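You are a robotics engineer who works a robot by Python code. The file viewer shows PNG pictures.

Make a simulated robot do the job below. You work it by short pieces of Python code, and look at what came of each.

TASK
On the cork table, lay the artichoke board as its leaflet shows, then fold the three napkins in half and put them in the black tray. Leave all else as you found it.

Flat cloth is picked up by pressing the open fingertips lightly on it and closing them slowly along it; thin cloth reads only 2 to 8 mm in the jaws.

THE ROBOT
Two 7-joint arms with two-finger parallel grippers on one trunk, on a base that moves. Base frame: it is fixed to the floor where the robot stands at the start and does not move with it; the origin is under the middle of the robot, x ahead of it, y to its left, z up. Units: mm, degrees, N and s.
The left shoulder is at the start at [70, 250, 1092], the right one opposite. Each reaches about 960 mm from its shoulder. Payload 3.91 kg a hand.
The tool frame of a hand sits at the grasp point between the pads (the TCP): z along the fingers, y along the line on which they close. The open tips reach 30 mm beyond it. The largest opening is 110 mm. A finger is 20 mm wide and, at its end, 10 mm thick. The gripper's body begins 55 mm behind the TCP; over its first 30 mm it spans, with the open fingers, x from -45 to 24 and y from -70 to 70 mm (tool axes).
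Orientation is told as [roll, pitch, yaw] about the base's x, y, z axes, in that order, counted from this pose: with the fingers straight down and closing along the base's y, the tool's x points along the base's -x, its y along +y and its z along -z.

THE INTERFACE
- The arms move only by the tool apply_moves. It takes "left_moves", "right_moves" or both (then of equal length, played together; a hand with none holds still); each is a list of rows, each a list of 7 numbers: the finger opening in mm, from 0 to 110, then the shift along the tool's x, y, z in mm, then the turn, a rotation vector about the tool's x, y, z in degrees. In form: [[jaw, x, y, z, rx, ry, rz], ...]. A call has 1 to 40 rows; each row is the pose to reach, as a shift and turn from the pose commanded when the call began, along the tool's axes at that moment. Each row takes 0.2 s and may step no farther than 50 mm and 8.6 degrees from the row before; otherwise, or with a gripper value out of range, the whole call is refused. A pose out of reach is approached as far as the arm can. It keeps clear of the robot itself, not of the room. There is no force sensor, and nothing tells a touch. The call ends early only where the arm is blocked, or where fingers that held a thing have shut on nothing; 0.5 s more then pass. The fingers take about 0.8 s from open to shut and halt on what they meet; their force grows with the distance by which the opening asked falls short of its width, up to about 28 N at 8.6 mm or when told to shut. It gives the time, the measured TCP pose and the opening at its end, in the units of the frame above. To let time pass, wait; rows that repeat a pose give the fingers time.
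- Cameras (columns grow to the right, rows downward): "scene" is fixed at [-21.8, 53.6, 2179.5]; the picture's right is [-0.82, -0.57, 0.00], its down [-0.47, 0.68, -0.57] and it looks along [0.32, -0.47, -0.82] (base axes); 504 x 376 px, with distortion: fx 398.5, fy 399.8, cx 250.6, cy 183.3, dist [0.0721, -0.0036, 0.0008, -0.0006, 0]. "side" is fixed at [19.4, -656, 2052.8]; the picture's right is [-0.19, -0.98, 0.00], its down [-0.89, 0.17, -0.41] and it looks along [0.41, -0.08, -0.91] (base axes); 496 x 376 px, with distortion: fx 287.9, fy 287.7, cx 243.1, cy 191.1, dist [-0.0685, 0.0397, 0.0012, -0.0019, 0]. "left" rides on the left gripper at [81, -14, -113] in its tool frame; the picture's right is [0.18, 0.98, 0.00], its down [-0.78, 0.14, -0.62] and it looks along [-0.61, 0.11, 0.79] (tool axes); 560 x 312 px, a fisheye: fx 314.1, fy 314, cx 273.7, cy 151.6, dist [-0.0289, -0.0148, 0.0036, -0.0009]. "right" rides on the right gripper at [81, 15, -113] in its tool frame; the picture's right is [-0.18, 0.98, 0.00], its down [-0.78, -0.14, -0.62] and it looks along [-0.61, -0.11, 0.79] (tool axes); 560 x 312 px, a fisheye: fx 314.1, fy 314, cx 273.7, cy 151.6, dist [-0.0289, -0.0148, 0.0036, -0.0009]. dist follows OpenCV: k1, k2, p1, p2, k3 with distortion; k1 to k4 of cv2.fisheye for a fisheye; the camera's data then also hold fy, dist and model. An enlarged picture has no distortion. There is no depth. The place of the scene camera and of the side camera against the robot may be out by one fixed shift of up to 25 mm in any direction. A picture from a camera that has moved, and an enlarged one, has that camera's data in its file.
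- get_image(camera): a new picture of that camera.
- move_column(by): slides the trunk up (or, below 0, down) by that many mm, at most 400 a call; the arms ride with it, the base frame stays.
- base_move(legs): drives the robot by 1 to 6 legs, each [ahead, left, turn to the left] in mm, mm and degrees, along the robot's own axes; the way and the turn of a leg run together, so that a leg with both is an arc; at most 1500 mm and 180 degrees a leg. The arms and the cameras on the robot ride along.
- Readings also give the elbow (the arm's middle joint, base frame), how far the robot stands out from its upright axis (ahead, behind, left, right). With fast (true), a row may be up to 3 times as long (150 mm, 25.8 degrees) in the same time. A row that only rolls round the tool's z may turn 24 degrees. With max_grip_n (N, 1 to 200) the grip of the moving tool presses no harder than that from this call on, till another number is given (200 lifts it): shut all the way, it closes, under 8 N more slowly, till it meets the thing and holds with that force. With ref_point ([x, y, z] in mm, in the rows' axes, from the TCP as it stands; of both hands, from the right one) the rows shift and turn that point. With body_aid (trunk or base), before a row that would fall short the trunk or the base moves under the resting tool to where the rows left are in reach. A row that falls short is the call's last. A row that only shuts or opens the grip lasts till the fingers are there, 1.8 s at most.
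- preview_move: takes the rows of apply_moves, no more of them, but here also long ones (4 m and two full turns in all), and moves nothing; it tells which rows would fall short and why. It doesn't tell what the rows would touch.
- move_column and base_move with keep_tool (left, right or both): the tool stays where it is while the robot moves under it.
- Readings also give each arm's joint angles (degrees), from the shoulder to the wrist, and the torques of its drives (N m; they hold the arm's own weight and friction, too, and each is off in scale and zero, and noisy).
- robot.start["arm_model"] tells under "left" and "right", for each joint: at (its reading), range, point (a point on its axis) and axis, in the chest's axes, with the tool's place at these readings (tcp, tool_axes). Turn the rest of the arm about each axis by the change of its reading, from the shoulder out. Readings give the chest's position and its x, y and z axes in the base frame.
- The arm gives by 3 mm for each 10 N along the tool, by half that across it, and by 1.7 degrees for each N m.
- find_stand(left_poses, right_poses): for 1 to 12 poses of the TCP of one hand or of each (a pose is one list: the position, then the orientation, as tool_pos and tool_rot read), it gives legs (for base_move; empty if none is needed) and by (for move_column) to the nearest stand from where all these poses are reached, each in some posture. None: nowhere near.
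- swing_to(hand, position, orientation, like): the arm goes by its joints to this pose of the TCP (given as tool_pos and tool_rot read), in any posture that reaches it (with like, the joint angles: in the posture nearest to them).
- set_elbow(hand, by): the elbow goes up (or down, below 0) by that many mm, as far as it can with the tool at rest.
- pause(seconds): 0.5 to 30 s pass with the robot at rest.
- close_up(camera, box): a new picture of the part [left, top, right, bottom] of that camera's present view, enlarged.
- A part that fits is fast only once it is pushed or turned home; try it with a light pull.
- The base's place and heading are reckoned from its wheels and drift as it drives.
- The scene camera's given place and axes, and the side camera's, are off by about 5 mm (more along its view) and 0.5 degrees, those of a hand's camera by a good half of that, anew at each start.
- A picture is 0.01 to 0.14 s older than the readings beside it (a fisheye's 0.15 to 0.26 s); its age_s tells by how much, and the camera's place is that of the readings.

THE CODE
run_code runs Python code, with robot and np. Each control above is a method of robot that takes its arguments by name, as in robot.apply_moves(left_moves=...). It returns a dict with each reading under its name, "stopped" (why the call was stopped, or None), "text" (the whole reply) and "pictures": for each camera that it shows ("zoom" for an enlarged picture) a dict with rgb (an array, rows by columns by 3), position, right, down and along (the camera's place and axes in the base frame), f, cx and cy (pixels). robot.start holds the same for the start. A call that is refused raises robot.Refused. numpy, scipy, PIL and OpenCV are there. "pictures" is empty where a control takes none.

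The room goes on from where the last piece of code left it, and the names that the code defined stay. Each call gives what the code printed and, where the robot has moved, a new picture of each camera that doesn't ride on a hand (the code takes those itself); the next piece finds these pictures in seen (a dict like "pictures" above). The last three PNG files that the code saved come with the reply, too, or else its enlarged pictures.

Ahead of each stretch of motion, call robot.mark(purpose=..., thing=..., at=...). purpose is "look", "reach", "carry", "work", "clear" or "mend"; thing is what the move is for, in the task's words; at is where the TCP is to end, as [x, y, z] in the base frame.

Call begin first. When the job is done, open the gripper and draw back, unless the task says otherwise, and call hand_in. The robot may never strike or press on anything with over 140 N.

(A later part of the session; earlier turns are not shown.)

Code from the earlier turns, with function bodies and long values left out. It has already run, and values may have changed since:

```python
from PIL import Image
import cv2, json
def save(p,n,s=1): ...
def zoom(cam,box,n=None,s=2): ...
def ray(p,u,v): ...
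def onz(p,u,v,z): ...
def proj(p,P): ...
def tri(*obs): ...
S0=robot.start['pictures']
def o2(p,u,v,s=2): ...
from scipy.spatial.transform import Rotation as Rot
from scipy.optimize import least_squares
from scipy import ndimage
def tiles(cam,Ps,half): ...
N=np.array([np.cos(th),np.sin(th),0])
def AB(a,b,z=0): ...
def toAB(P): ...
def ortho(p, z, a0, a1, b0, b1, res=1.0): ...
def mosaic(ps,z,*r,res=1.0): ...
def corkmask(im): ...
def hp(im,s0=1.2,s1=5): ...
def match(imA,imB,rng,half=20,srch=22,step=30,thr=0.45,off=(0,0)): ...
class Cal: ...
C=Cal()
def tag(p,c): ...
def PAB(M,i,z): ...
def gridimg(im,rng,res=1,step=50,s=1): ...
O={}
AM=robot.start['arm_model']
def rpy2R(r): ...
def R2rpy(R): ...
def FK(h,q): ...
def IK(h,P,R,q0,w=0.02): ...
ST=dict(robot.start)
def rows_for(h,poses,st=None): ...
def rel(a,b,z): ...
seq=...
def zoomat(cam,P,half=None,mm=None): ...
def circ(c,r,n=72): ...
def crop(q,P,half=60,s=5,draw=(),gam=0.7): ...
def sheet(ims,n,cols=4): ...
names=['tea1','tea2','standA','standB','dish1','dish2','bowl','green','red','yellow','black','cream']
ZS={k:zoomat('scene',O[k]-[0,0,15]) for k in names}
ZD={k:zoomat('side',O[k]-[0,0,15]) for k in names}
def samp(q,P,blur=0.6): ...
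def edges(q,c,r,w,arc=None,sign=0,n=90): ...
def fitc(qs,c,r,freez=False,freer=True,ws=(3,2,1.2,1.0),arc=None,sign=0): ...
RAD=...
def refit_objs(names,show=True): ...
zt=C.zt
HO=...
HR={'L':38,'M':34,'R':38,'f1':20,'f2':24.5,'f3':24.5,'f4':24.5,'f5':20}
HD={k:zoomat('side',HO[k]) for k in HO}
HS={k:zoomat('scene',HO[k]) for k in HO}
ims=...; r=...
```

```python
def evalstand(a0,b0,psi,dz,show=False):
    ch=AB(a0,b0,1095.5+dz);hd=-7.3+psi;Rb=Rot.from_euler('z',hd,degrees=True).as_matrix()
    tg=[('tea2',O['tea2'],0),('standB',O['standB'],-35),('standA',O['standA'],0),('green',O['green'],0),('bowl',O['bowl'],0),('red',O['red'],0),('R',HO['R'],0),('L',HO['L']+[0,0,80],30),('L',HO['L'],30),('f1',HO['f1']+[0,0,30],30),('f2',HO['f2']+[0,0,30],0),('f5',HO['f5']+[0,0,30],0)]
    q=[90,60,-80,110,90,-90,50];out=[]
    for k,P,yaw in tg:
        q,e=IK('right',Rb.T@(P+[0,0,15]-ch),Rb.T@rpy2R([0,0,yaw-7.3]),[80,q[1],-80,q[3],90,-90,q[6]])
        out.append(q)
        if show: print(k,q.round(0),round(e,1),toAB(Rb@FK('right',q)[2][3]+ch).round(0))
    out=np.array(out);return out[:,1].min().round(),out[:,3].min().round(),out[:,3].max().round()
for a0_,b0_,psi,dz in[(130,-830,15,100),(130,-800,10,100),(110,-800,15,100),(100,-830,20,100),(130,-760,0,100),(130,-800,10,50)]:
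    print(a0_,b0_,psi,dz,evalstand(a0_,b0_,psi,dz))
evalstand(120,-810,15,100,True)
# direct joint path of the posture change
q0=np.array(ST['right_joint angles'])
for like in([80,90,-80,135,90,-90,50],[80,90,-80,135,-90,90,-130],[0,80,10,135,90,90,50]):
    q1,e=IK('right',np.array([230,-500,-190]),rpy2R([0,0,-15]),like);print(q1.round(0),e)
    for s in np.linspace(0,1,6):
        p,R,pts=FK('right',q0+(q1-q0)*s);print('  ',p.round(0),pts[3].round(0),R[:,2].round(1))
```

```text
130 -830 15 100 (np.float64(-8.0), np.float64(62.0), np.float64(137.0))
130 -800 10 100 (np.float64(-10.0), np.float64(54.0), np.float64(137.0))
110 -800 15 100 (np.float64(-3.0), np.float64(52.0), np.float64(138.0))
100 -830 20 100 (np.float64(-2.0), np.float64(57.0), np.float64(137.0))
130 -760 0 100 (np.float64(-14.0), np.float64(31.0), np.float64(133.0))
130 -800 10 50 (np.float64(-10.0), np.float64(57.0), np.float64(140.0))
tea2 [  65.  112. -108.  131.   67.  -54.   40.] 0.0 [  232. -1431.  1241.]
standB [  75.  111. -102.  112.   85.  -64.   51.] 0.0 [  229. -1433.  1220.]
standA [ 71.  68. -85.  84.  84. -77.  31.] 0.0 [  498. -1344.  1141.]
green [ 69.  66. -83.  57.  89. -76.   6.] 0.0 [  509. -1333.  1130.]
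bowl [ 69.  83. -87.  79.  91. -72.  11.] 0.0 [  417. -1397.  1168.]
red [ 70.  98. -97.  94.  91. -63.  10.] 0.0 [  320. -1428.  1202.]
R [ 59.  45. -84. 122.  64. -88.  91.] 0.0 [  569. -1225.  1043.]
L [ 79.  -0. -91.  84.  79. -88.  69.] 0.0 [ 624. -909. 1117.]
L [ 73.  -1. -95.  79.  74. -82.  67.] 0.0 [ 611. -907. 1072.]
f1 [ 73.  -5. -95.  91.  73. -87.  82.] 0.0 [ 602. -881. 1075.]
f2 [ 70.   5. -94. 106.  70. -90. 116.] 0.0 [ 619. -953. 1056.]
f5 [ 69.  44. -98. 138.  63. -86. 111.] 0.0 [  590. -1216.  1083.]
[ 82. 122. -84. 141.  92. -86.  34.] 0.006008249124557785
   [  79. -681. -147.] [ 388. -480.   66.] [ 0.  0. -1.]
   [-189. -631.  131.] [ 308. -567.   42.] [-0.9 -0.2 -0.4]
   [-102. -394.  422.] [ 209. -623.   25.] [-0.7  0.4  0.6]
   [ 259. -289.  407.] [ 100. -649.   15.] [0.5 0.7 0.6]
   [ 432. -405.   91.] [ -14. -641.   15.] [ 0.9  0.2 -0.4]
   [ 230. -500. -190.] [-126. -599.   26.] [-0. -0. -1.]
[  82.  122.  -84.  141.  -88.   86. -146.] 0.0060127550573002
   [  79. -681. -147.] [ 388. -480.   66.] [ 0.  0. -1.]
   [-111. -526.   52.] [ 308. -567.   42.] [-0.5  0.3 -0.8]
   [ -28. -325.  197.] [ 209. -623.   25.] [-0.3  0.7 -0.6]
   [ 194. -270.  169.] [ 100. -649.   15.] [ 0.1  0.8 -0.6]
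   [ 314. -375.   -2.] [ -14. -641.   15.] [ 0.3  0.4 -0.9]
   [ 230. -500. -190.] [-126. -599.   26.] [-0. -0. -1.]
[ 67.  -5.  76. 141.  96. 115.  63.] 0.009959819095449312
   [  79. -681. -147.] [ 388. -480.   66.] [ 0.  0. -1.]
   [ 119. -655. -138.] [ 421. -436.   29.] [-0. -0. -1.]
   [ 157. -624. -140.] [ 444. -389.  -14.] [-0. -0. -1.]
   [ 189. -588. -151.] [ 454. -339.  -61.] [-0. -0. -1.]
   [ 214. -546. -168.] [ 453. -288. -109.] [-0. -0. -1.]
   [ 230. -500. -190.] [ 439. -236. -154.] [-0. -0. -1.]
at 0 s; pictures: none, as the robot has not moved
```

```python
def upd(r,show=True):
    global ST
    ST.update({k:v for k,v in r.items() if k not in('pictures','text')})
    if show:
        print('t',r.get('t'),'stopped',r.get('stopped'),{k:v for k,v in r.items() if 'short' in k or 'block' in k})
        for h in('left','right'): print(' ',h,np.array(ST[h+'_tool_pos']),np.array(ST[h+'_tool_rot']),ST[h+'_gripper_width'],np.round(ST[h+'_joint angles']).astype(int),'elb',np.round(ST[h+'_elbow']))
    return r
robot.mark(purpose='reach',thing='tealight',at=[float(v) for v in O['tea2']+[0,0,18]])
r=upd(robot.move_column(by=100))
q1,e=IK('right',np.array([235,-518,990-1195.5]),rpy2R([0,0,-15]),[80,110,-90,133,90,-90,50]);print(q1,e)
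r=upd(robot.swing_to(hand='right',position=[235,-518,990],orientation=[0,0,-15],like=[float(v) for v in q1]));print(r['text'])
```

```text
t 1.8 stopped None {}
  left [ 498.2  -12.3 1088.6] [0.4 0.  0. ] 110.1 [ 97  18 -85 104  98 -96  87] elb [ 454.  353. 1237.]
  right [  81.4 -680.9 1051.3] [ 0.1 -0.2  0. ] 110.1 [102  32  83 118  81  86  30] elb [ 390. -481. 1260.]
[ 83.6  121.86 -88.67 137.74  89.26 -84.83  30.96] 0.004181028943781307
Traceback (most recent call last):
  File "code16", line 11, in <module>
    r=upd(robot.swing_to(hand='right',position=[235,-518,990],orientation=[0,0,-15],like=[float(v) for v in q1]));print(r['text'])
          ~~~~~~~~~~~~~~^^^^^^^^^^^^^^^^^^^^^^^^^^^^^^^^^^^^^^^^^^^^^^^^^^^^^^^^^^^^^^^^^^^^^^^^^^^^^^^^^^^^^^^^
Refused: it found no way there; nothing moved
at 2 s; pictures: scene, side
```

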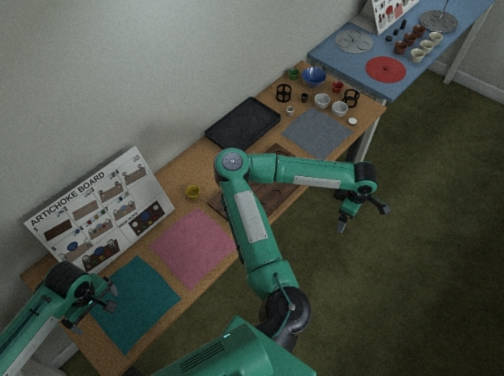

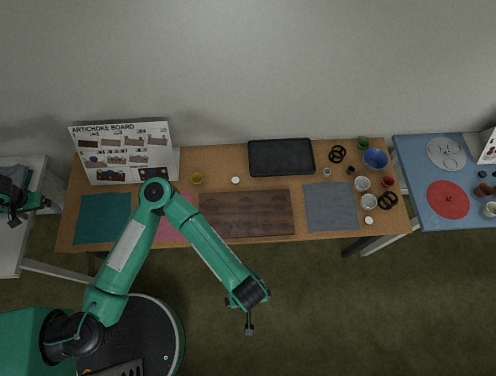

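```python
def FKfast(h,q): return FK(h,q)
CH=np.array(ST['chest position'])
q0=np.array(ST['right_joint angles']);rg=np.array(AM['right']['range'])
def seg(qa,qb,n=7):
    F=[FK('right',qa+(qb-qa)*s) for s in np.linspace(0,1,n)]
    P=np.array([f[0] for f in F]);d=P[-1]-P[0];L=np.linalg.norm(d);t=np.clip((P-P[0])@d/L**2,0,1)
    dev=np.linalg.norm(P-P[0]-t[:,None]*d,axis=1)
    return P,dev,min(P[0,2],P[-1,2])-P[:,2].min(),F
def cost(qm,q1):
    c=0
    for a,b in((q0,qm),(qm,q1)):
        P,dev,sink,F=seg(a,b)
        c+=np.linalg.norm(np.diff(P,axis=0),axis=1).sum()*0.3+5*max(0,dev.max()-130)+10*max(0,sink-20)+0.5*np.abs(b-a).max()
        for f in F:
            for p in(f[0],f[2][3],f[2][5]):
                w=p+CH;c+=3*max(0,min(w@N-280,960-w[2]));c+=2*max(0,p[1]+300)
    return c+20*(np.maximum(0,rg[:,0]+8-qm).sum()+np.maximum(0,qm-rg[:,1]+8).sum())
from scipy.optimize import minimize
best=None
for x0 in([30,60,0,120,85,0,30],[10,40,40,125,85,0,30],[40,85,-30,125,85,0,30]):
    s=minimize(cost,x0,args=(q1,),method='Powell',options=dict(maxfev=900,xtol=0.5))
    print(s.x.round(0),round(s.fun))
    if best is None or s.fun<best.fun: best=s
qm=best.x
for a,b in((q0,qm),(qm,q1)):
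    P,dev,sink,F=seg(a,b);print(dev.max().round(),sink.round())
    for f in F: print('  ',(f[0]+CH).round(),(f[2][3]+CH).round(),f[1][:,2].round(1))
print(R2rpy(FK('right',qm)[1]))
```

```text
[ 11.  45.  14. 111.  -4.  59. 121.] 1570
[ 10.  38.  35. 127. -47.  42. 158.] 1656
[ 48.  40. -36. 102.  77. 102. 123.] 1544
304.0 0.0
   [  81. -681. 1048.] [ 390. -481. 1261.] [ 0.  0. -1.]
   [  42. -711. 1182.] [ 393. -487. 1217.] [-0.3 -0.2 -0.9]
   [  71. -702. 1320.] [ 390. -491. 1172.] [-0.6 -0.4 -0.7]
   [ 163. -657. 1422.] [ 382. -494. 1127.] [-0.7 -0.6 -0.3]
   [ 294. -585. 1458.] [ 368. -496. 1082.] [-0.7 -0.7  0.1]
   [ 429. -500. 1414.] [ 345. -498. 1037.] [-0.6 -0.7  0.5]
   [ 528. -412. 1294.] [ 315. -500.  995.] [-0.3 -0.6  0.8]
132.0 0.0
   [ 528. -412. 1294.] [ 315. -500.  995.] [-0.3 -0.6  0.8]
   [ 559. -353. 1366.] [ 279. -565. 1058.] [ 0.1 -0.1  1. ]
   [ 590. -305. 1341.] [ 222. -614. 1117.] [0.4 0.4 0.8]
   [ 595. -319. 1245.] [ 147. -643. 1167.] [0.8 0.6 0.2]
   [ 540. -392. 1127.] [  59. -650. 1201.] [ 0.8  0.4 -0.4]
   [ 412. -476. 1034.] [ -33. -636. 1216.] [ 0.5  0.2 -0.8]
   [ 237. -518.  989.] [-122. -601. 1212.] [-0. -0. -1.]
[-139.27   -7.63  -18.07]
at 2 s; pictures: none, as the robot has not moved
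```

```python
def FKv(h,Q):
    m=AM[h];n=len(Q);R=np.tile(np.eye(3),(n,1,1));t=np.zeros((n,3));pts=[]
    for i in range(7):
        p=np.array(m['point'][i]);ax=np.array(m['axis'][i]);ax=ax/np.linalg.norm(ax)
        pts.append(R@p+t)
        K=np.array([[0,-ax[2],ax[1]],[ax[2],0,-ax[0]],[-ax[1],ax[0],0]]);a=np.radians(Q[:,i]-m['at'][i])[:,None,None]
        Ri=np.eye(3)+np.sin(a)*K+(1-np.cos(a))*(K@K)
        t=t+np.einsum('nij,nj->ni',R,p-Ri@p);R=R@Ri
    return R@np.array(m['tcp'])+t,R@np.array(m['tool_axes']).T,np.stack(pts,1)
ss=np.linspace(0,1,9)
def segcost(A,B):
    n=len(A);Q=(A[:,None]+(B-A)[:,None]*ss[None,:,None]).reshape(-1,7)
    P,R,pts=FKv('right',Q);P=P.reshape(n,-1,3)+CH;pts=pts.reshape(n,-1,7,3)+CH
    d=P[:,-1]-P[:,0];L2=(d*d).sum(1)+1e-6;t=np.clip(np.einsum('nsk,nk->ns',P-P[:,:1],d)/L2[:,None],0,1)
    dev=np.linalg.norm(P-P[:,:1]-t[...,None]*d[:,None],axis=2).max(1)
    sink=np.minimum(P[:,0,2],P[:,-1,2])-P[:,:,2].min(1)
    c=np.linalg.norm(np.diff(P,axis=1),axis=2).sum(1)*0.3+5*np.maximum(0,dev-140)+10*np.maximum(0,sink-20)+0.7*np.abs(B-A).max(1)
    for w in(P,pts[:,:,3],pts[:,:,5]):
        c+=3*np.maximum(0,np.minimum(w@N-280,950-w[...,2])).max(1)+2*np.maximum(0,w[...,1]+330).max(1)
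    return c,dev,sink
from scipy.optimize import differential_evolution
res={}
for nm,qe in(('b1',q1),('b2',q1+np.array([0,0,0,0,-180,-2*q1[5],-180]))):
    f=lambda X:segcost(np.tile(q0,(X.shape[1],1)),X.T)[0]+segcost(X.T,np.tile(qe,(X.shape[1],1)))[0]
    s=differential_evolution(f,[(a+8,b-8) for a,b in rg],vectorized=True,updating='deferred',maxiter=200,popsize=20,seed=1,polish=False,tol=1e-3)
    qm=s.x;res[nm]=qm;print(nm,qm.round(),round(s.fun),segcost(q0[None],qm[None])[1:],segcost(qm[None],qe[None])[1:])
    for a,b in((q0,qm),(qm,qe)):
        for f_ in seg(a,b,5)[3]: print('  ',(f_[0]+CH).round(),(f_[2][3]+CH).round(),f_[1][:,2].round(1))
```

```text
b1 [ 94.  10.  29.  57.   1.  91. -38.] 999 (array([140.]), array([0.])) (array([184.12]), array([0.]))
   [  81. -681. 1048.] [ 390. -481. 1261.] [ 0.  0. -1.]
   [ 111. -727. 1175.] [ 413. -447. 1258.] [-0.4 -0.  -0.9]
   [ 182. -731. 1330.] [ 432. -411. 1252.] [-0.8 -0.1 -0.6]
   [ 304. -670. 1482.] [ 448. -372. 1244.] [-1.  -0.2 -0.1]
   [ 463. -533. 1584.] [ 460. -330. 1233.] [-0.9 -0.1  0.4]
   [ 463. -533. 1584.] [ 460. -330. 1233.] [-0.9 -0.1  0.4]
   [ 351. -541. 1728.] [ 385. -497. 1217.] [-0.6  0.1  0.8]
   [ 479. -449. 1685.] [ 242. -612. 1204.] [0.4 0.3 0.9]
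   [ 558. -508. 1319.] [  61. -650. 1201.] [ 1.   0.1 -0.2]
   [ 237. -518.  989.] [-122. -601. 1212.] [-0. -0. -1.]
b2 [ 26. 105. -24.  10.  46. 107. -15.] 587 (array([139.99]), array([0.])) (array([140.01]), array([0.]))
   [  81. -681. 1048.] [ 390. -481. 1261.] [ 0.  0. -1.]
   [ -18. -792. 1267.] [ 311. -570. 1173.] [-0.7 -0.1 -0.7]
   [  62. -829. 1453.] [ 200. -627. 1147.] [-1.   0.1  0.1]
   [ 176. -870. 1484.] [  99. -650. 1191.] [-0.4  0.5  0.8]
   [ 167. -905. 1489.] [  44. -638. 1286.] [0.6 0.5 0.6]
   [ 167. -905. 1489.] [  44. -638. 1286.] [0.6 0.5 0.6]
   [ 309. -827. 1374.] [   3. -632. 1292.] [0.7 0.7 0. ]
   [ 328. -719. 1205.] [ -42. -623. 1282.] [ 0.4  0.7 -0.6]
   [ 277. -621. 1063.] [ -86. -613. 1256.] [ 0.   0.4 -0.9]
   [ 237. -518.  989.] [-122. -601. 1212.] [ 0.  0. -1.]
at 2 s; pictures: none, as the robot has not moved
```

```python
def segcost(A,B,lim=165):
    n=len(A);Q=(A[:,None]+(B-A)[:,None]*ss[None,:,None]).reshape(-1,7)
    P,R,pts=FKv('right',Q);P=P.reshape(n,-1,3)+CH;pts=pts.reshape(n,-1,7,3)+CH
    d=P[:,-1]-P[:,0];L2=(d*d).sum(1)+1e-6;t=np.clip(np.einsum('nsk,nk->ns',P-P[:,:1],d)/L2[:,None],0,1)
    dev=np.linalg.norm(P-P[:,:1]-t[...,None]*d[:,None],axis=2).max(1)
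    sink=np.minimum(P[:,0,2],P[:,-1,2])-P[:,:,2].min(1)
    c=np.linalg.norm(np.diff(P,axis=1),axis=2).sum(1)*0.3+10*np.maximum(0,dev-lim)+10*np.maximum(0,sink-25)+0.7*np.abs(B-A).max(1)
    for w in(P,pts[:,:,3],pts[:,:,5]):
        c+=3*np.maximum(0,np.minimum(w@N-290,930-w[...,2])).max(1)+2*np.maximum(0,w[...,1]+300).max(1)
    return c,dev,sink
outs=[]
for sd,bd in enumerate([[(-58,80),(-15,139),(-139,139),(10,136),(-156,156),(-107,107),(10,50)],[(-58,60),(20,100),(-60,90),(10,136),(30,140),(-50,50),(10,50)],[(-58,162),(-15,139),(-139,139),(10,60),(-156,156),(-107,107),(10,50)],[(-58,60),(-15,90),(-139,139),(60,136),(-156,156),(-107,107),(10,50)]]):
    f=lambda X:segcost(np.tile(q0,(X.shape[1],1)),X.T)[0]+segcost(X.T,np.tile(q1,(X.shape[1],1)))[0]
    s=differential_evolution(f,bd,vectorized=True,updating='deferred',maxiter=250,popsize=20,seed=sd,polish=False,tol=1e-3,strategy='rand1bin',recombination=0.9)
    qm=s.x;outs.append((s.fun,qm));print(qm.round(),round(s.fun),segcost(q0[None],qm[None])[1:],segcost(qm[None],q1[None])[1:],(FK('right',qm)[0]+CH).round())
qm=min(outs,key=lambda x:x[0])[1]
for a,b in((q0,qm),(qm,q1)):
    for f_ in seg(a,b,5)[3]: print('  ',(f_[0]+CH).round(),(f_[2][3]+CH).round(),f_[1][:,2].round(1))
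```

```text
[ 48. 113.  13.  10. 135. -79.  31.] 746 (array([164.54]), array([0.])) (array([164.82]), array([0.])) [   55. -1000.  1511.]
[-11. 100. -11.  10.  82.  49.  37.] 1354 (array([176.32]), array([0.])) (array([218.73]), array([0.])) [  252. -1103.  1430.]
[ 47. 113.   8.  10. 140. -78.  24.] 749 (array([162.86]), array([0.])) (array([162.99]), array([0.])) [   65. -1005.  1508.]
[ 60.   6.  21.  88. -15.  80.  37.] 901 (array([180.21]), array([0.])) (array([166.8]), array([0.])) [ 484. -386. 1431.]
   [  81. -681. 1048.] [ 390. -481. 1261.] [ 0.  0. -1.]
   [ -91. -911. 1292.] [ 300. -578. 1193.] [-0.7 -0.6 -0.3]
   [   -6. -1003.  1558.] [ 176. -636. 1176.] [-0.4 -0.6  0.7]
   [  125. -1035.  1578.] [  53. -649. 1219.] [ 0.5 -0.4  0.8]
   [   55. -1000.  1511.] [ -35. -617. 1312.] [ 0.9 -0.3  0.3]
   [   55. -1000.  1511.] [ -35. -617. 1312.] [ 0.9 -0.3  0.3]
   [ 185. -927. 1485.] [ -58. -614. 1297.] [ 1.  -0.2 -0.2]
   [ 286. -839. 1335.] [ -81. -611. 1276.] [ 0.7 -0.1 -0.7]
   [ 305. -706. 1138.] [-103. -607. 1247.] [ 0.3 -0.1 -1. ]
   [ 237. -518.  989.] [-122. -601. 1212.] [-0. -0. -1.]
at 2 s; pictures: none, as the robot has not moved
```

```python
Pm,Rm,_=FK('right',qm)
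r=upd(robot.swing_to(hand='right',position=[float(v) for v in Pm+CH],orientation=[float(v) for v in R2rpy(Rm)],like=[float(v) for v in qm]))
qn=np.array(ST['right_joint angles']);print(segcost(qn[None],q1[None]))
r=upd(robot.swing_to(hand='right',position=[235,-518,990],orientation=[0,0,-15],like=[float(v) for v in q1]));print(r['text'])
```

```text
t 6.3 stopped None {}
  left [ 497.7  -13.4 1089.4] [ 0.4 -0.1  0. ] 110.1 [ 97  18 -85 104  98 -96  86] elb [ 454.  353. 1238.]
  right [   54.9 -1002.6  1511.2] [ 110.     8.7 -102.4] 110.1 [ 51 112  17  13 128 -79  32] elb [ -37. -620. 1303.]
(array([379.06]), array([168.46]), array([0.]))
t 11.0 stopped None {}
  left [ 498.2  -12.5 1088.9] [0.4 0.  0. ] 110.1 [ 96  18 -85 104  98 -96  86] elb [ 454.  353. 1238.]
  right [ 234.7 -518.   990.3] [  0.1   0.2 -14.9] 110.1 [ 79 122 -86 138  90 -82  31] elb [-123. -599. 1232.]
t: 11.0
left_tool_pos: [498.2, -12.5, 1088.9]
left_tool_rot: [0.4, 0.0, 0.0]
left_gripper_width: 110.1
left_joint angles: [96.5, 17.8, -84.9, 103.5, 97.7, -95.8, 86.4]
left_joint torques: [24.7, 0.7, 9.31, -2.58, 0.09, 0.02, 0.01]
left_elbow: [454.0, 353.1, 1237.9]
right_tool_pos: [234.7, -518.0, 990.3]
right_tool_rot: [0.1, 0.2, -14.9]
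right_gripper_width: 110.1
right_joint angles: [78.7, 122.3, -86.5, 138.0, 89.6, -81.5, 30.8]
right_joint torques: [-3.1, 5.09, 5.86, -0.18, 0.09, 0.16, -0.04]
right_elbow: [-123.1, -599.0, 1231.9]
trunk travel left (down, up): [-627.0, 313.0]
robot x, y, heading: [0.1, -0.2, -0.3]
stands out: [550.0, 290.0, 420.0, 670.0]
chest position: [1.1, -0.5, 1195.8]
chest axes: [[1.0, -0.0002, -0.0009], [0.0002, 1.0, 0.0003], [0.0009, -0.0003, 1.0]]
at 11 s; pictures: scene, side
```

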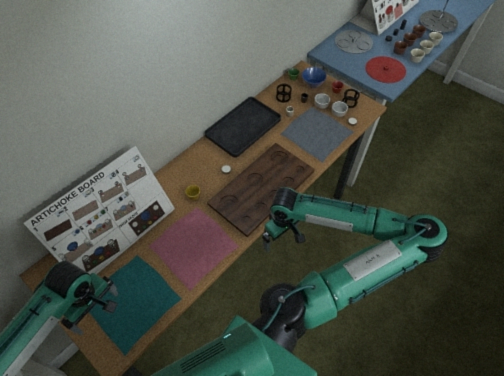

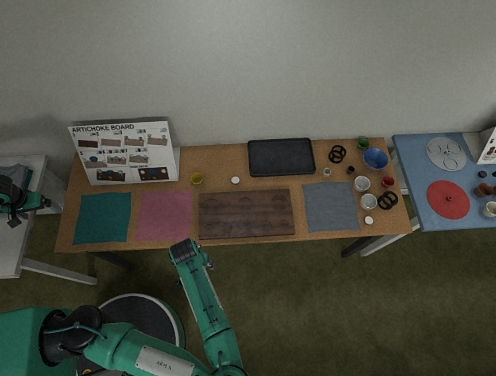

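```python
TS=tiles('scene',[AB(a,b,795) for a in (520,800) for b in (-1350,-1150,-950,-750,-550,-350,-150,50)],48); TD=tiles('side',[AB(a,b,795) for a in (520,800) for b in (-1350,-1050,-750,-450,-150,50)],48)
HD={k:zoomat('side',HO[k]) for k in HO};HS={k:zoomat('scene',HO[k]) for k in HO}
ZS['tea1']=zoomat('scene',O['tea1'])
def refit_holes(show=True):
    ims=[]
    for k in HO:
        qs=[C.fix(HD[k]),C.fix(HS[k])]
        c,r,e=fitc(qs,HO[k],HR[k],freez=True);HO[k]=c;HR[k]=r
        print(k,c.round(1),'AB',(toAB(c)-[0,0,C.zt]).round(1),'r',round(r,1),round(e,2))
        ims+= [crop(q,c,60,2,[circ(c,r,24)]) for q in qs]
    if show: sheet(ims,'b.png',6)
refit_holes()
def hand(c):
    return tag(robot.get_image(camera=c)['pictures'][c],c)
HP=[hand('left'),hand('right')]
sheet([p['rgb'] for p in HP],'a.png')
RNG=(380,1010,-1520,220)
mS=mosaic([C.fix(z) for z in TS],C.zt,*RNG);mD=mosaic([C.fix(z) for z in TD],C.zt,*RNG)
Image.fromarray(np.vstack([gridimg(mS,RNG),gridimg(mD,RNG)])).save('c.png')
```

```text
L [ 508.1 -611.3  814.9] AB [ 581.7 -541.8   19.9] r 38.7 0.05
M [ 489.1 -766.9  814.5] AB [ 582.6 -698.6   19.5] r 34.1 0.05
R [ 465.9 -922.1  814.6] AB [ 579.3 -855.4   19.7] r 38.6 0.08
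f1 [ 407.4 -587.1  814.6] AB [ 478.7 -530.6   19.6] r 19.6 0.01
f2 [ 392.5 -666.9  814.5] AB [ 474.1 -611.6   19.5] r 24.6 0.06
f3 [ 376.8 -751.5  814.3] AB [ 469.2 -697.6   19.3] r 24.7 0.09
f4 [ 369.2 -837.5  814.5] AB [ 472.6 -783.8   19.5] r 24.6 0.06
f5 [ 361.9 -917.9  815. ] AB [ 475.6 -864.5   20.1] r 19.6 0.07
at 11 s; pictures: b.png, a.png, c.png
```

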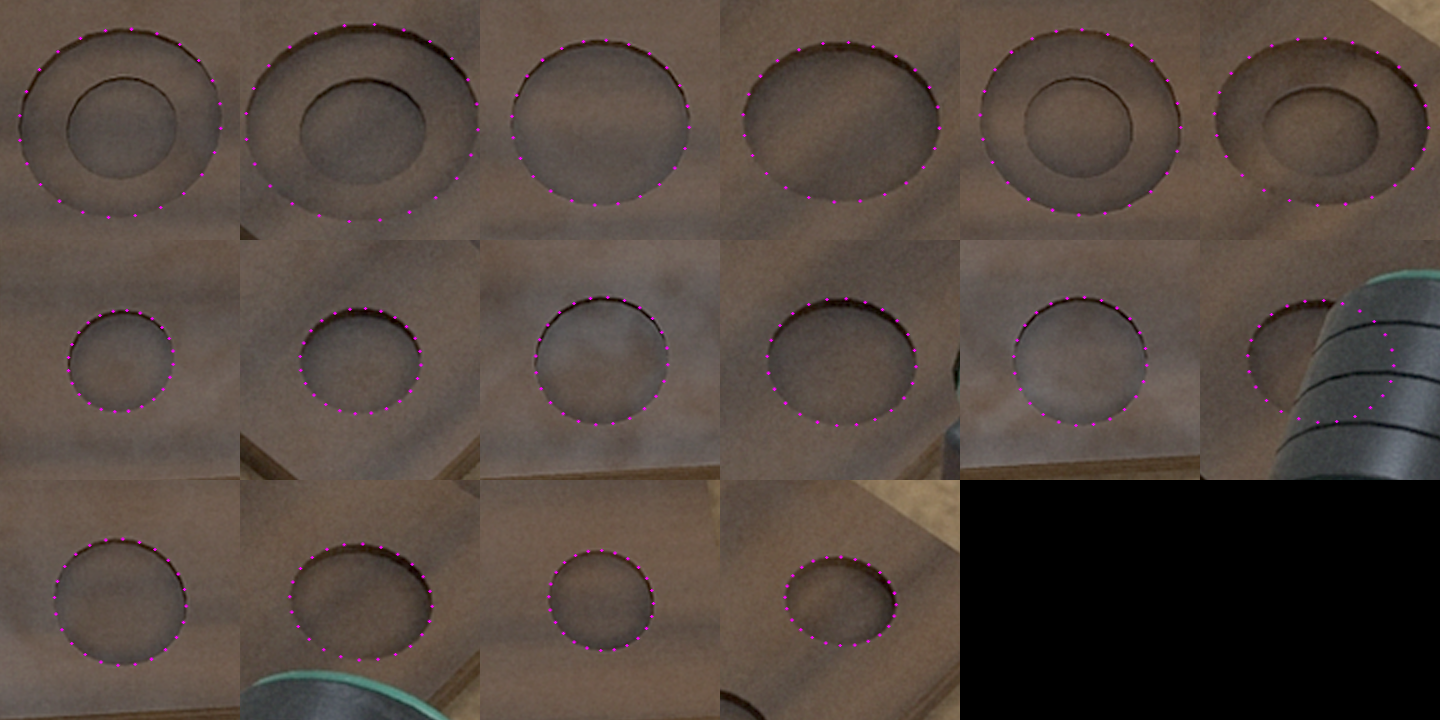

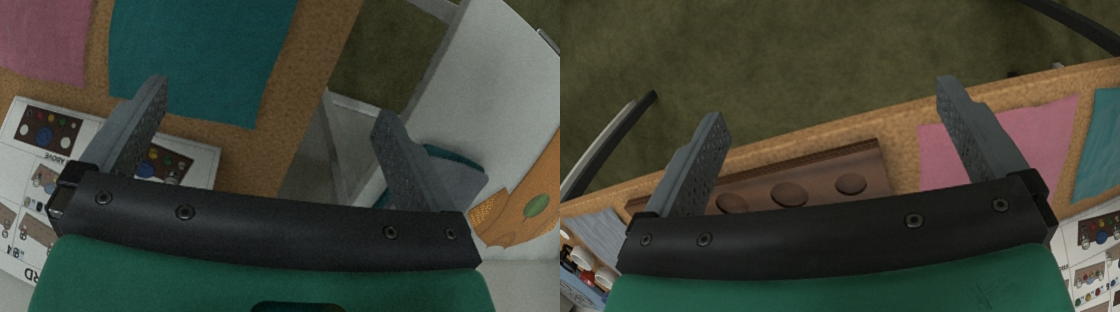

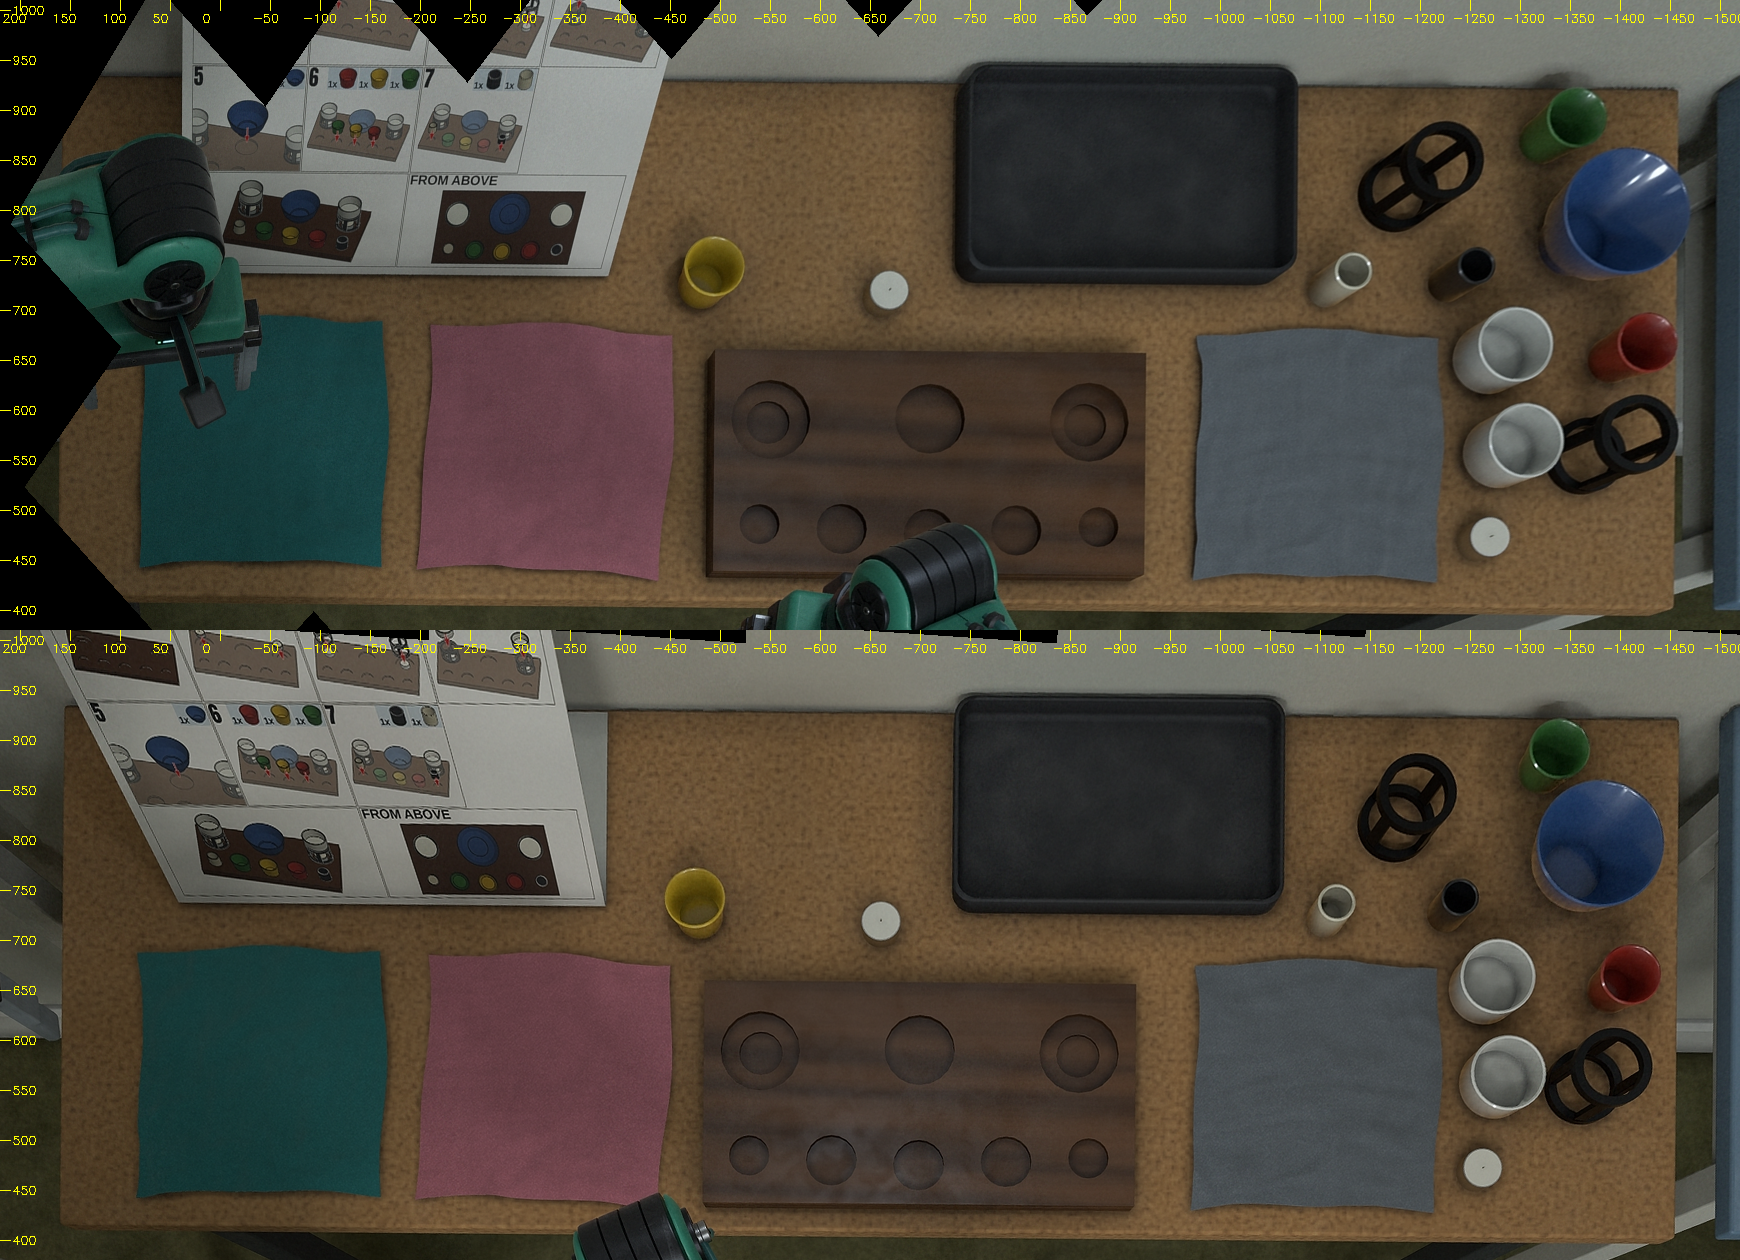

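```python
def leg_to(x,y,hd):
    x0,y0,h0=ST['robot x, y, heading'];dth=np.radians(hd-h0);D=np.array([x-x0,y-y0])
    a=-np.radians(h0)-dth/2;v=np.array([[np.cos(a),-np.sin(a)],[np.sin(a),np.cos(a)]])@D/np.sinc(dth/2/np.pi)
    return [float(v[0]),float(v[1]),float(hd-h0)]
P=AB(105,-815);lg=leg_to(P[0],P[1],7.7);print(P,lg)
robot.mark(purpose='reach',thing='tealight',at=[float(v) for v in O['tea2']+[0,0,18]])
r=upd(robot.base_move(legs=[lg]));print(ST['robot x, y, heading'],ST['chest position'])
# keep map points as rays of the two fixed cameras
MAP={}
def remember(k,P): MAP[k]=[proj(C.fix(S0[c]),P)[0] for c in('side','scene')]
def mp(k):
    A=np.zeros((3,3));b=np.zeros(3)
    for c,uv in zip(('side','scene'),MAP[k]):
        o,d=ray(C.fix(S0[c]),*uv);M_=np.eye(3)-np.outer(d,d);A+=M_;b+=M_@o
    return np.linalg.solve(A,b)
for k in names: remember(k,O[k])
for k in HO: remember(k,HO[k])
HGT={k:O[k][2]-C.zt for k in names};HGT.update({k:19.6 for k in HO});RAD.update(HR)
C.newstand(ST['robot x, y, heading'][:2])
HP+=[hand('left'),hand('right')]
sheet([crop(C.fix(p),p['position']+100*p['along'],280,1,[circ(mp(k),RAD[k],24) for k in MAP],1)[124:436] for p in HP[2:]],'a.png',1)
```

```text
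[   0.59 -821.74    0.  ] [-52.568053384540605, -820.521420576501, 8.0]
t 15.7 stopped None {}
  left [ 506.5 -766.8 1089. ] [0.3 0.  8.6] 110.1 [ 97  18 -85 104  98 -96  86] elb [ 407. -412. 1238.]
  right [  321.6 -1306.8   990.5] [ 0.   0.2 -6.2] 110.1 [ 79 122 -86 138  90 -82  31] elb [  -22. -1440.  1232.]
[10.6, -833.4, 8.7] [14.3, -830.8, 1195.5]
at 16 s; pictures: scene, side, a.png
```

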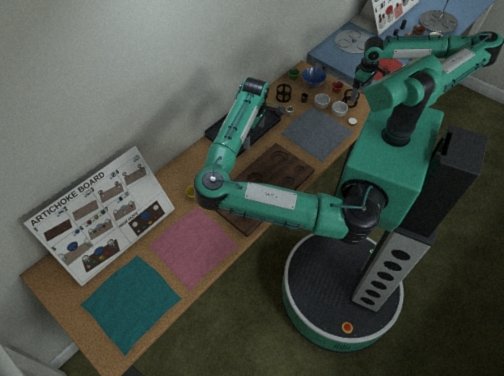

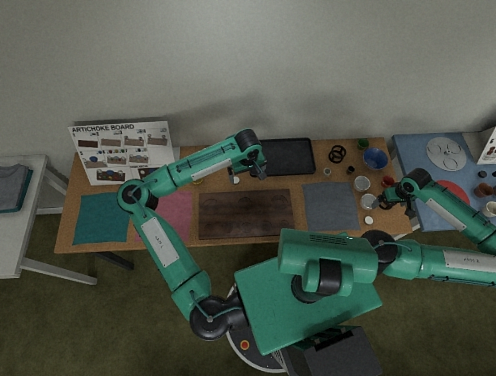

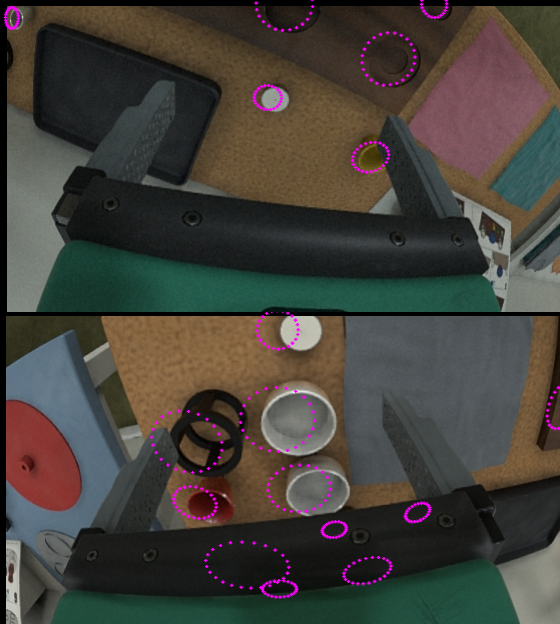

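```python
def meta(p): return {k:v for k,v in p.items() if k!='rgb' and not k.startswith('_f')}
def local_ref(rng):
    a0,a1,b0,b1=rng;ps=[]
    for z in TD:
        q=C.fix(z);c=toAB(onz(q,248,188,C.zt))
        if b0-330<c[1]<b1+330: ps.append(q)
    return mosaic(ps,C.zt,*rng)
def cork_pairs(p,srch=28,thr=0.5,half=16,step=20,add=True):
    q=C.fix(p);c=toAB(onz(q,p['cx'],90,C.zt))
    rng=(int(max(380,c[0]-300)),int(min(960,c[0]+300)),int(c[1]-330),int(c[1]+330))
    oh=ortho(q,C.zt,*rng)[0];ref=local_ref(rng)
    M=match(oh,ref,rng,half=half,srch=srch,step=step,thr=thr)
    if len(M)<4: print('few matches',len(M));return 0
    # affine RANSAC
    A,inl=cv2.estimateAffine2D(M[:,:2].astype('float32'),M[:,2:4].astype('float32'),ransacReprojThreshold=1.5)
    if A is None: return 0
    M=M[inl[:,0]>0];print(p['id'],p['cam'],'cork',len(M),'off(ab)',np.median(M[:,2:4]-M[:,:2],0).round(1))
    if len(M)<6: return 0
    if len(M)>40: M=M[np.linspace(0,len(M)-1,40).astype(int)]
    if add: C.addpairs(meta(p),q,PAB(M,0,C.zt),meta(S0['side']),C.fix(S0['side']),PAB(M,2,C.zt),sig=0.6)
    return len(M)
def circ_pairs(p,ks,ws=(4,2.5,1.5,1),sig=0.3,off=(0,0,0)):
    q=C.fix(p);ims=[]
    for k in ks:
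        P=mp(k);c,r,e=fitc([q],P+off,RAD[k],freer=True,ws=ws)
        print('  ',k,'d',(c-P).round(1),'r',round(r,1),round(RAD[k],1),round(e,2))
        if e<0.45 and abs(r-RAD[k])<1.3: C.addpairs(meta(p),q,c[None],meta(S0['side']),C.fix(S0['side']),P[None],h=P[2]-C.zt,sig=sig)
for p in HP: cork_pairs(p)
C.solve()
def view(p,ks=None,extra=(),s=2):
    q=C.fix(p);im=cv2.resize(np.asarray(p['rgb']).astype('uint8'),None,fx=s,fy=s,interpolation=cv2.INTER_CUBIC);im=(255*(im/255.)**0.75).astype('uint8')
    for pts in [circ(mp(k),RAD[k],28) for k in (MAP if ks is None else ks)]+list(extra):
        if ((pts-q['position'])@q['along']).min()<20: continue
        for x,y in (proj(q,pts)+0.5)*s-0.5:
            if abs(x)<5000 and abs(y)<5000: cv2.circle(im,(int(x*4),int(y*4)),4,(255,0,255),-1,cv2.LINE_AA,2)
    return im
sheet([view(p) for p in HP[2:]],'a.png',1)
```

```text
pic3 left cork 8 off(ab) [ 0.8 -1.1]
pic4 right cork 12 off(ab) [ -8.6 -14. ]
pic5 left cork 138 off(ab) [  2.2 -10.6]
pic6 right cork 32 off(ab) [ -5.8 -18.8]
scene_r [ 0.21  0.35 -0.24] +- [0.04 0.11 0.13]
scene_p [ 3.53 -0.01  5.82] +- [3.05 3.03 4.95]
side_r [-0.04 -0.05  0.08] +- [0.09 0.08 0.14]
side_p [-2.71 -0.79  2.03] +- [3.24 2.96 4.5 ]
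shift [ -7.19  -3.86 -16.48] +- [4.13 3.92 5.8 ]
zt [802.38] +- [2.64]
left_r [-0.03 -0.04  0.04] +- [0.14 0.15 0.14]
left_p [ 1.55  2.95 -2.82] +- [2.13 2.05 1.94]
right_r [ 0.11 -0.2  -0.05] +- [0.16 0.18 0.15]
right_p [-1.3  -1.58  3.02] +- [2.19 2.   1.93]
st1 [-0.85 -2.35 -0.  ] +- [2.59 4.43 0.  ]
med res [0.14, 0.14, 0.3, 0.22, 0.17, 0.11]
at 16 s; pictures: a.png
```

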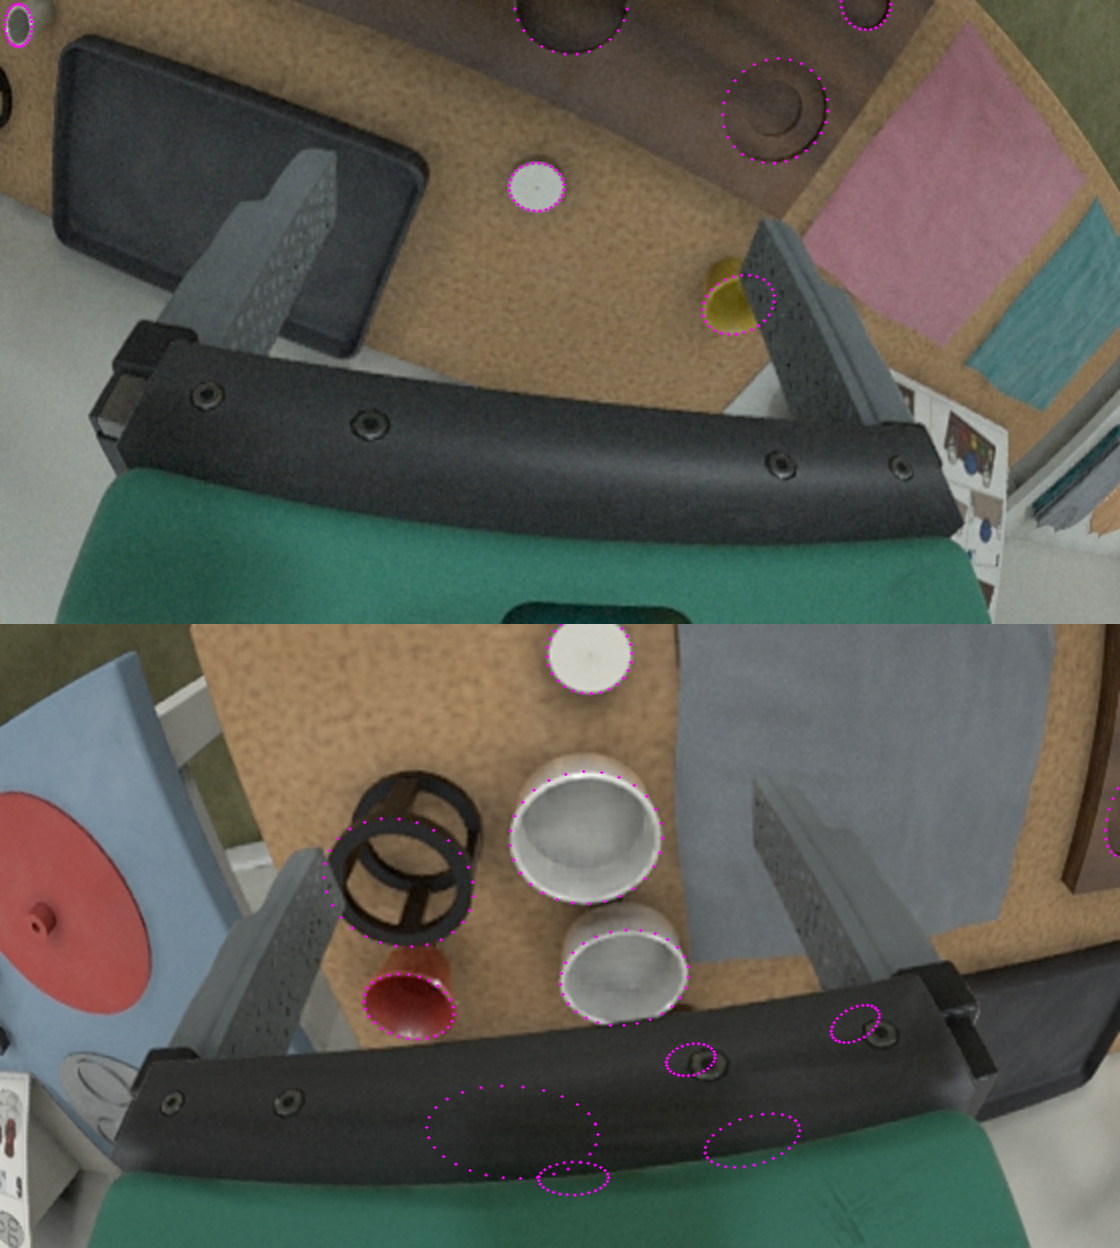

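```python
def tool(h,st=None):
    st=st or ST;return np.array(st[h+'_tool_pos'],float),rpy2R(st[h+'_tool_rot'])
def hzoom(c,box):
    p=robot.close_up(camera=c,box=[float(v) for v in box])['pictures']['zoom'];return tag(p,c)
ims=[];FZ={}
for h,p in(('left',HP[2]),('right',HP[3])):
    P,R=tool(h)
    for sg in(-1,1):
        u,v=proj(p,P+R@[0,sg*58,22])[0]
        z=hzoom(h,[u-50,v-28,u+50,v+28]);FZ[h,sg]=z
        pts=np.array([P+R@[x,sg*y,30] for x in(-10,10) for y in(55.05,65.05)]+[P+R@[x,sg*55.05,zz] for x in(-10,10) for zz in(25,20,15,10,5,0)])
        im=cv2.resize(z['rgb'].astype('uint8'),None,fx=1.6,fy=1.6,interpolation=cv2.INTER_CUBIC);im=(255*(im/255.)**0.6).astype('uint8')
        for x,y in (proj(z,pts)+.5)*1.6-.5: cv2.circle(im,(int(x),int(y)),2,(255,0,255),-1)
        ims.append(im)
print(ims[0].shape,meta(z))
sheet(ims,'a.png',2)
```

```text
(896, 896, 3) {'position': array([  243.2, -1283.4,  1103. ]), 'right': array([0.28, 0.96, 0.  ]), 'down': array([ 0.76, -0.22,  0.61]), 'along': array([ 0.59, -0.17, -0.79]), 'f': 1439.1, 'cx': -290.2, 'cy': 542.8, 'age_s': 0.229, 'cam': 'right', 'stand': 1, 'id': 'pic10'}
at 16 s; pictures: a.png
```

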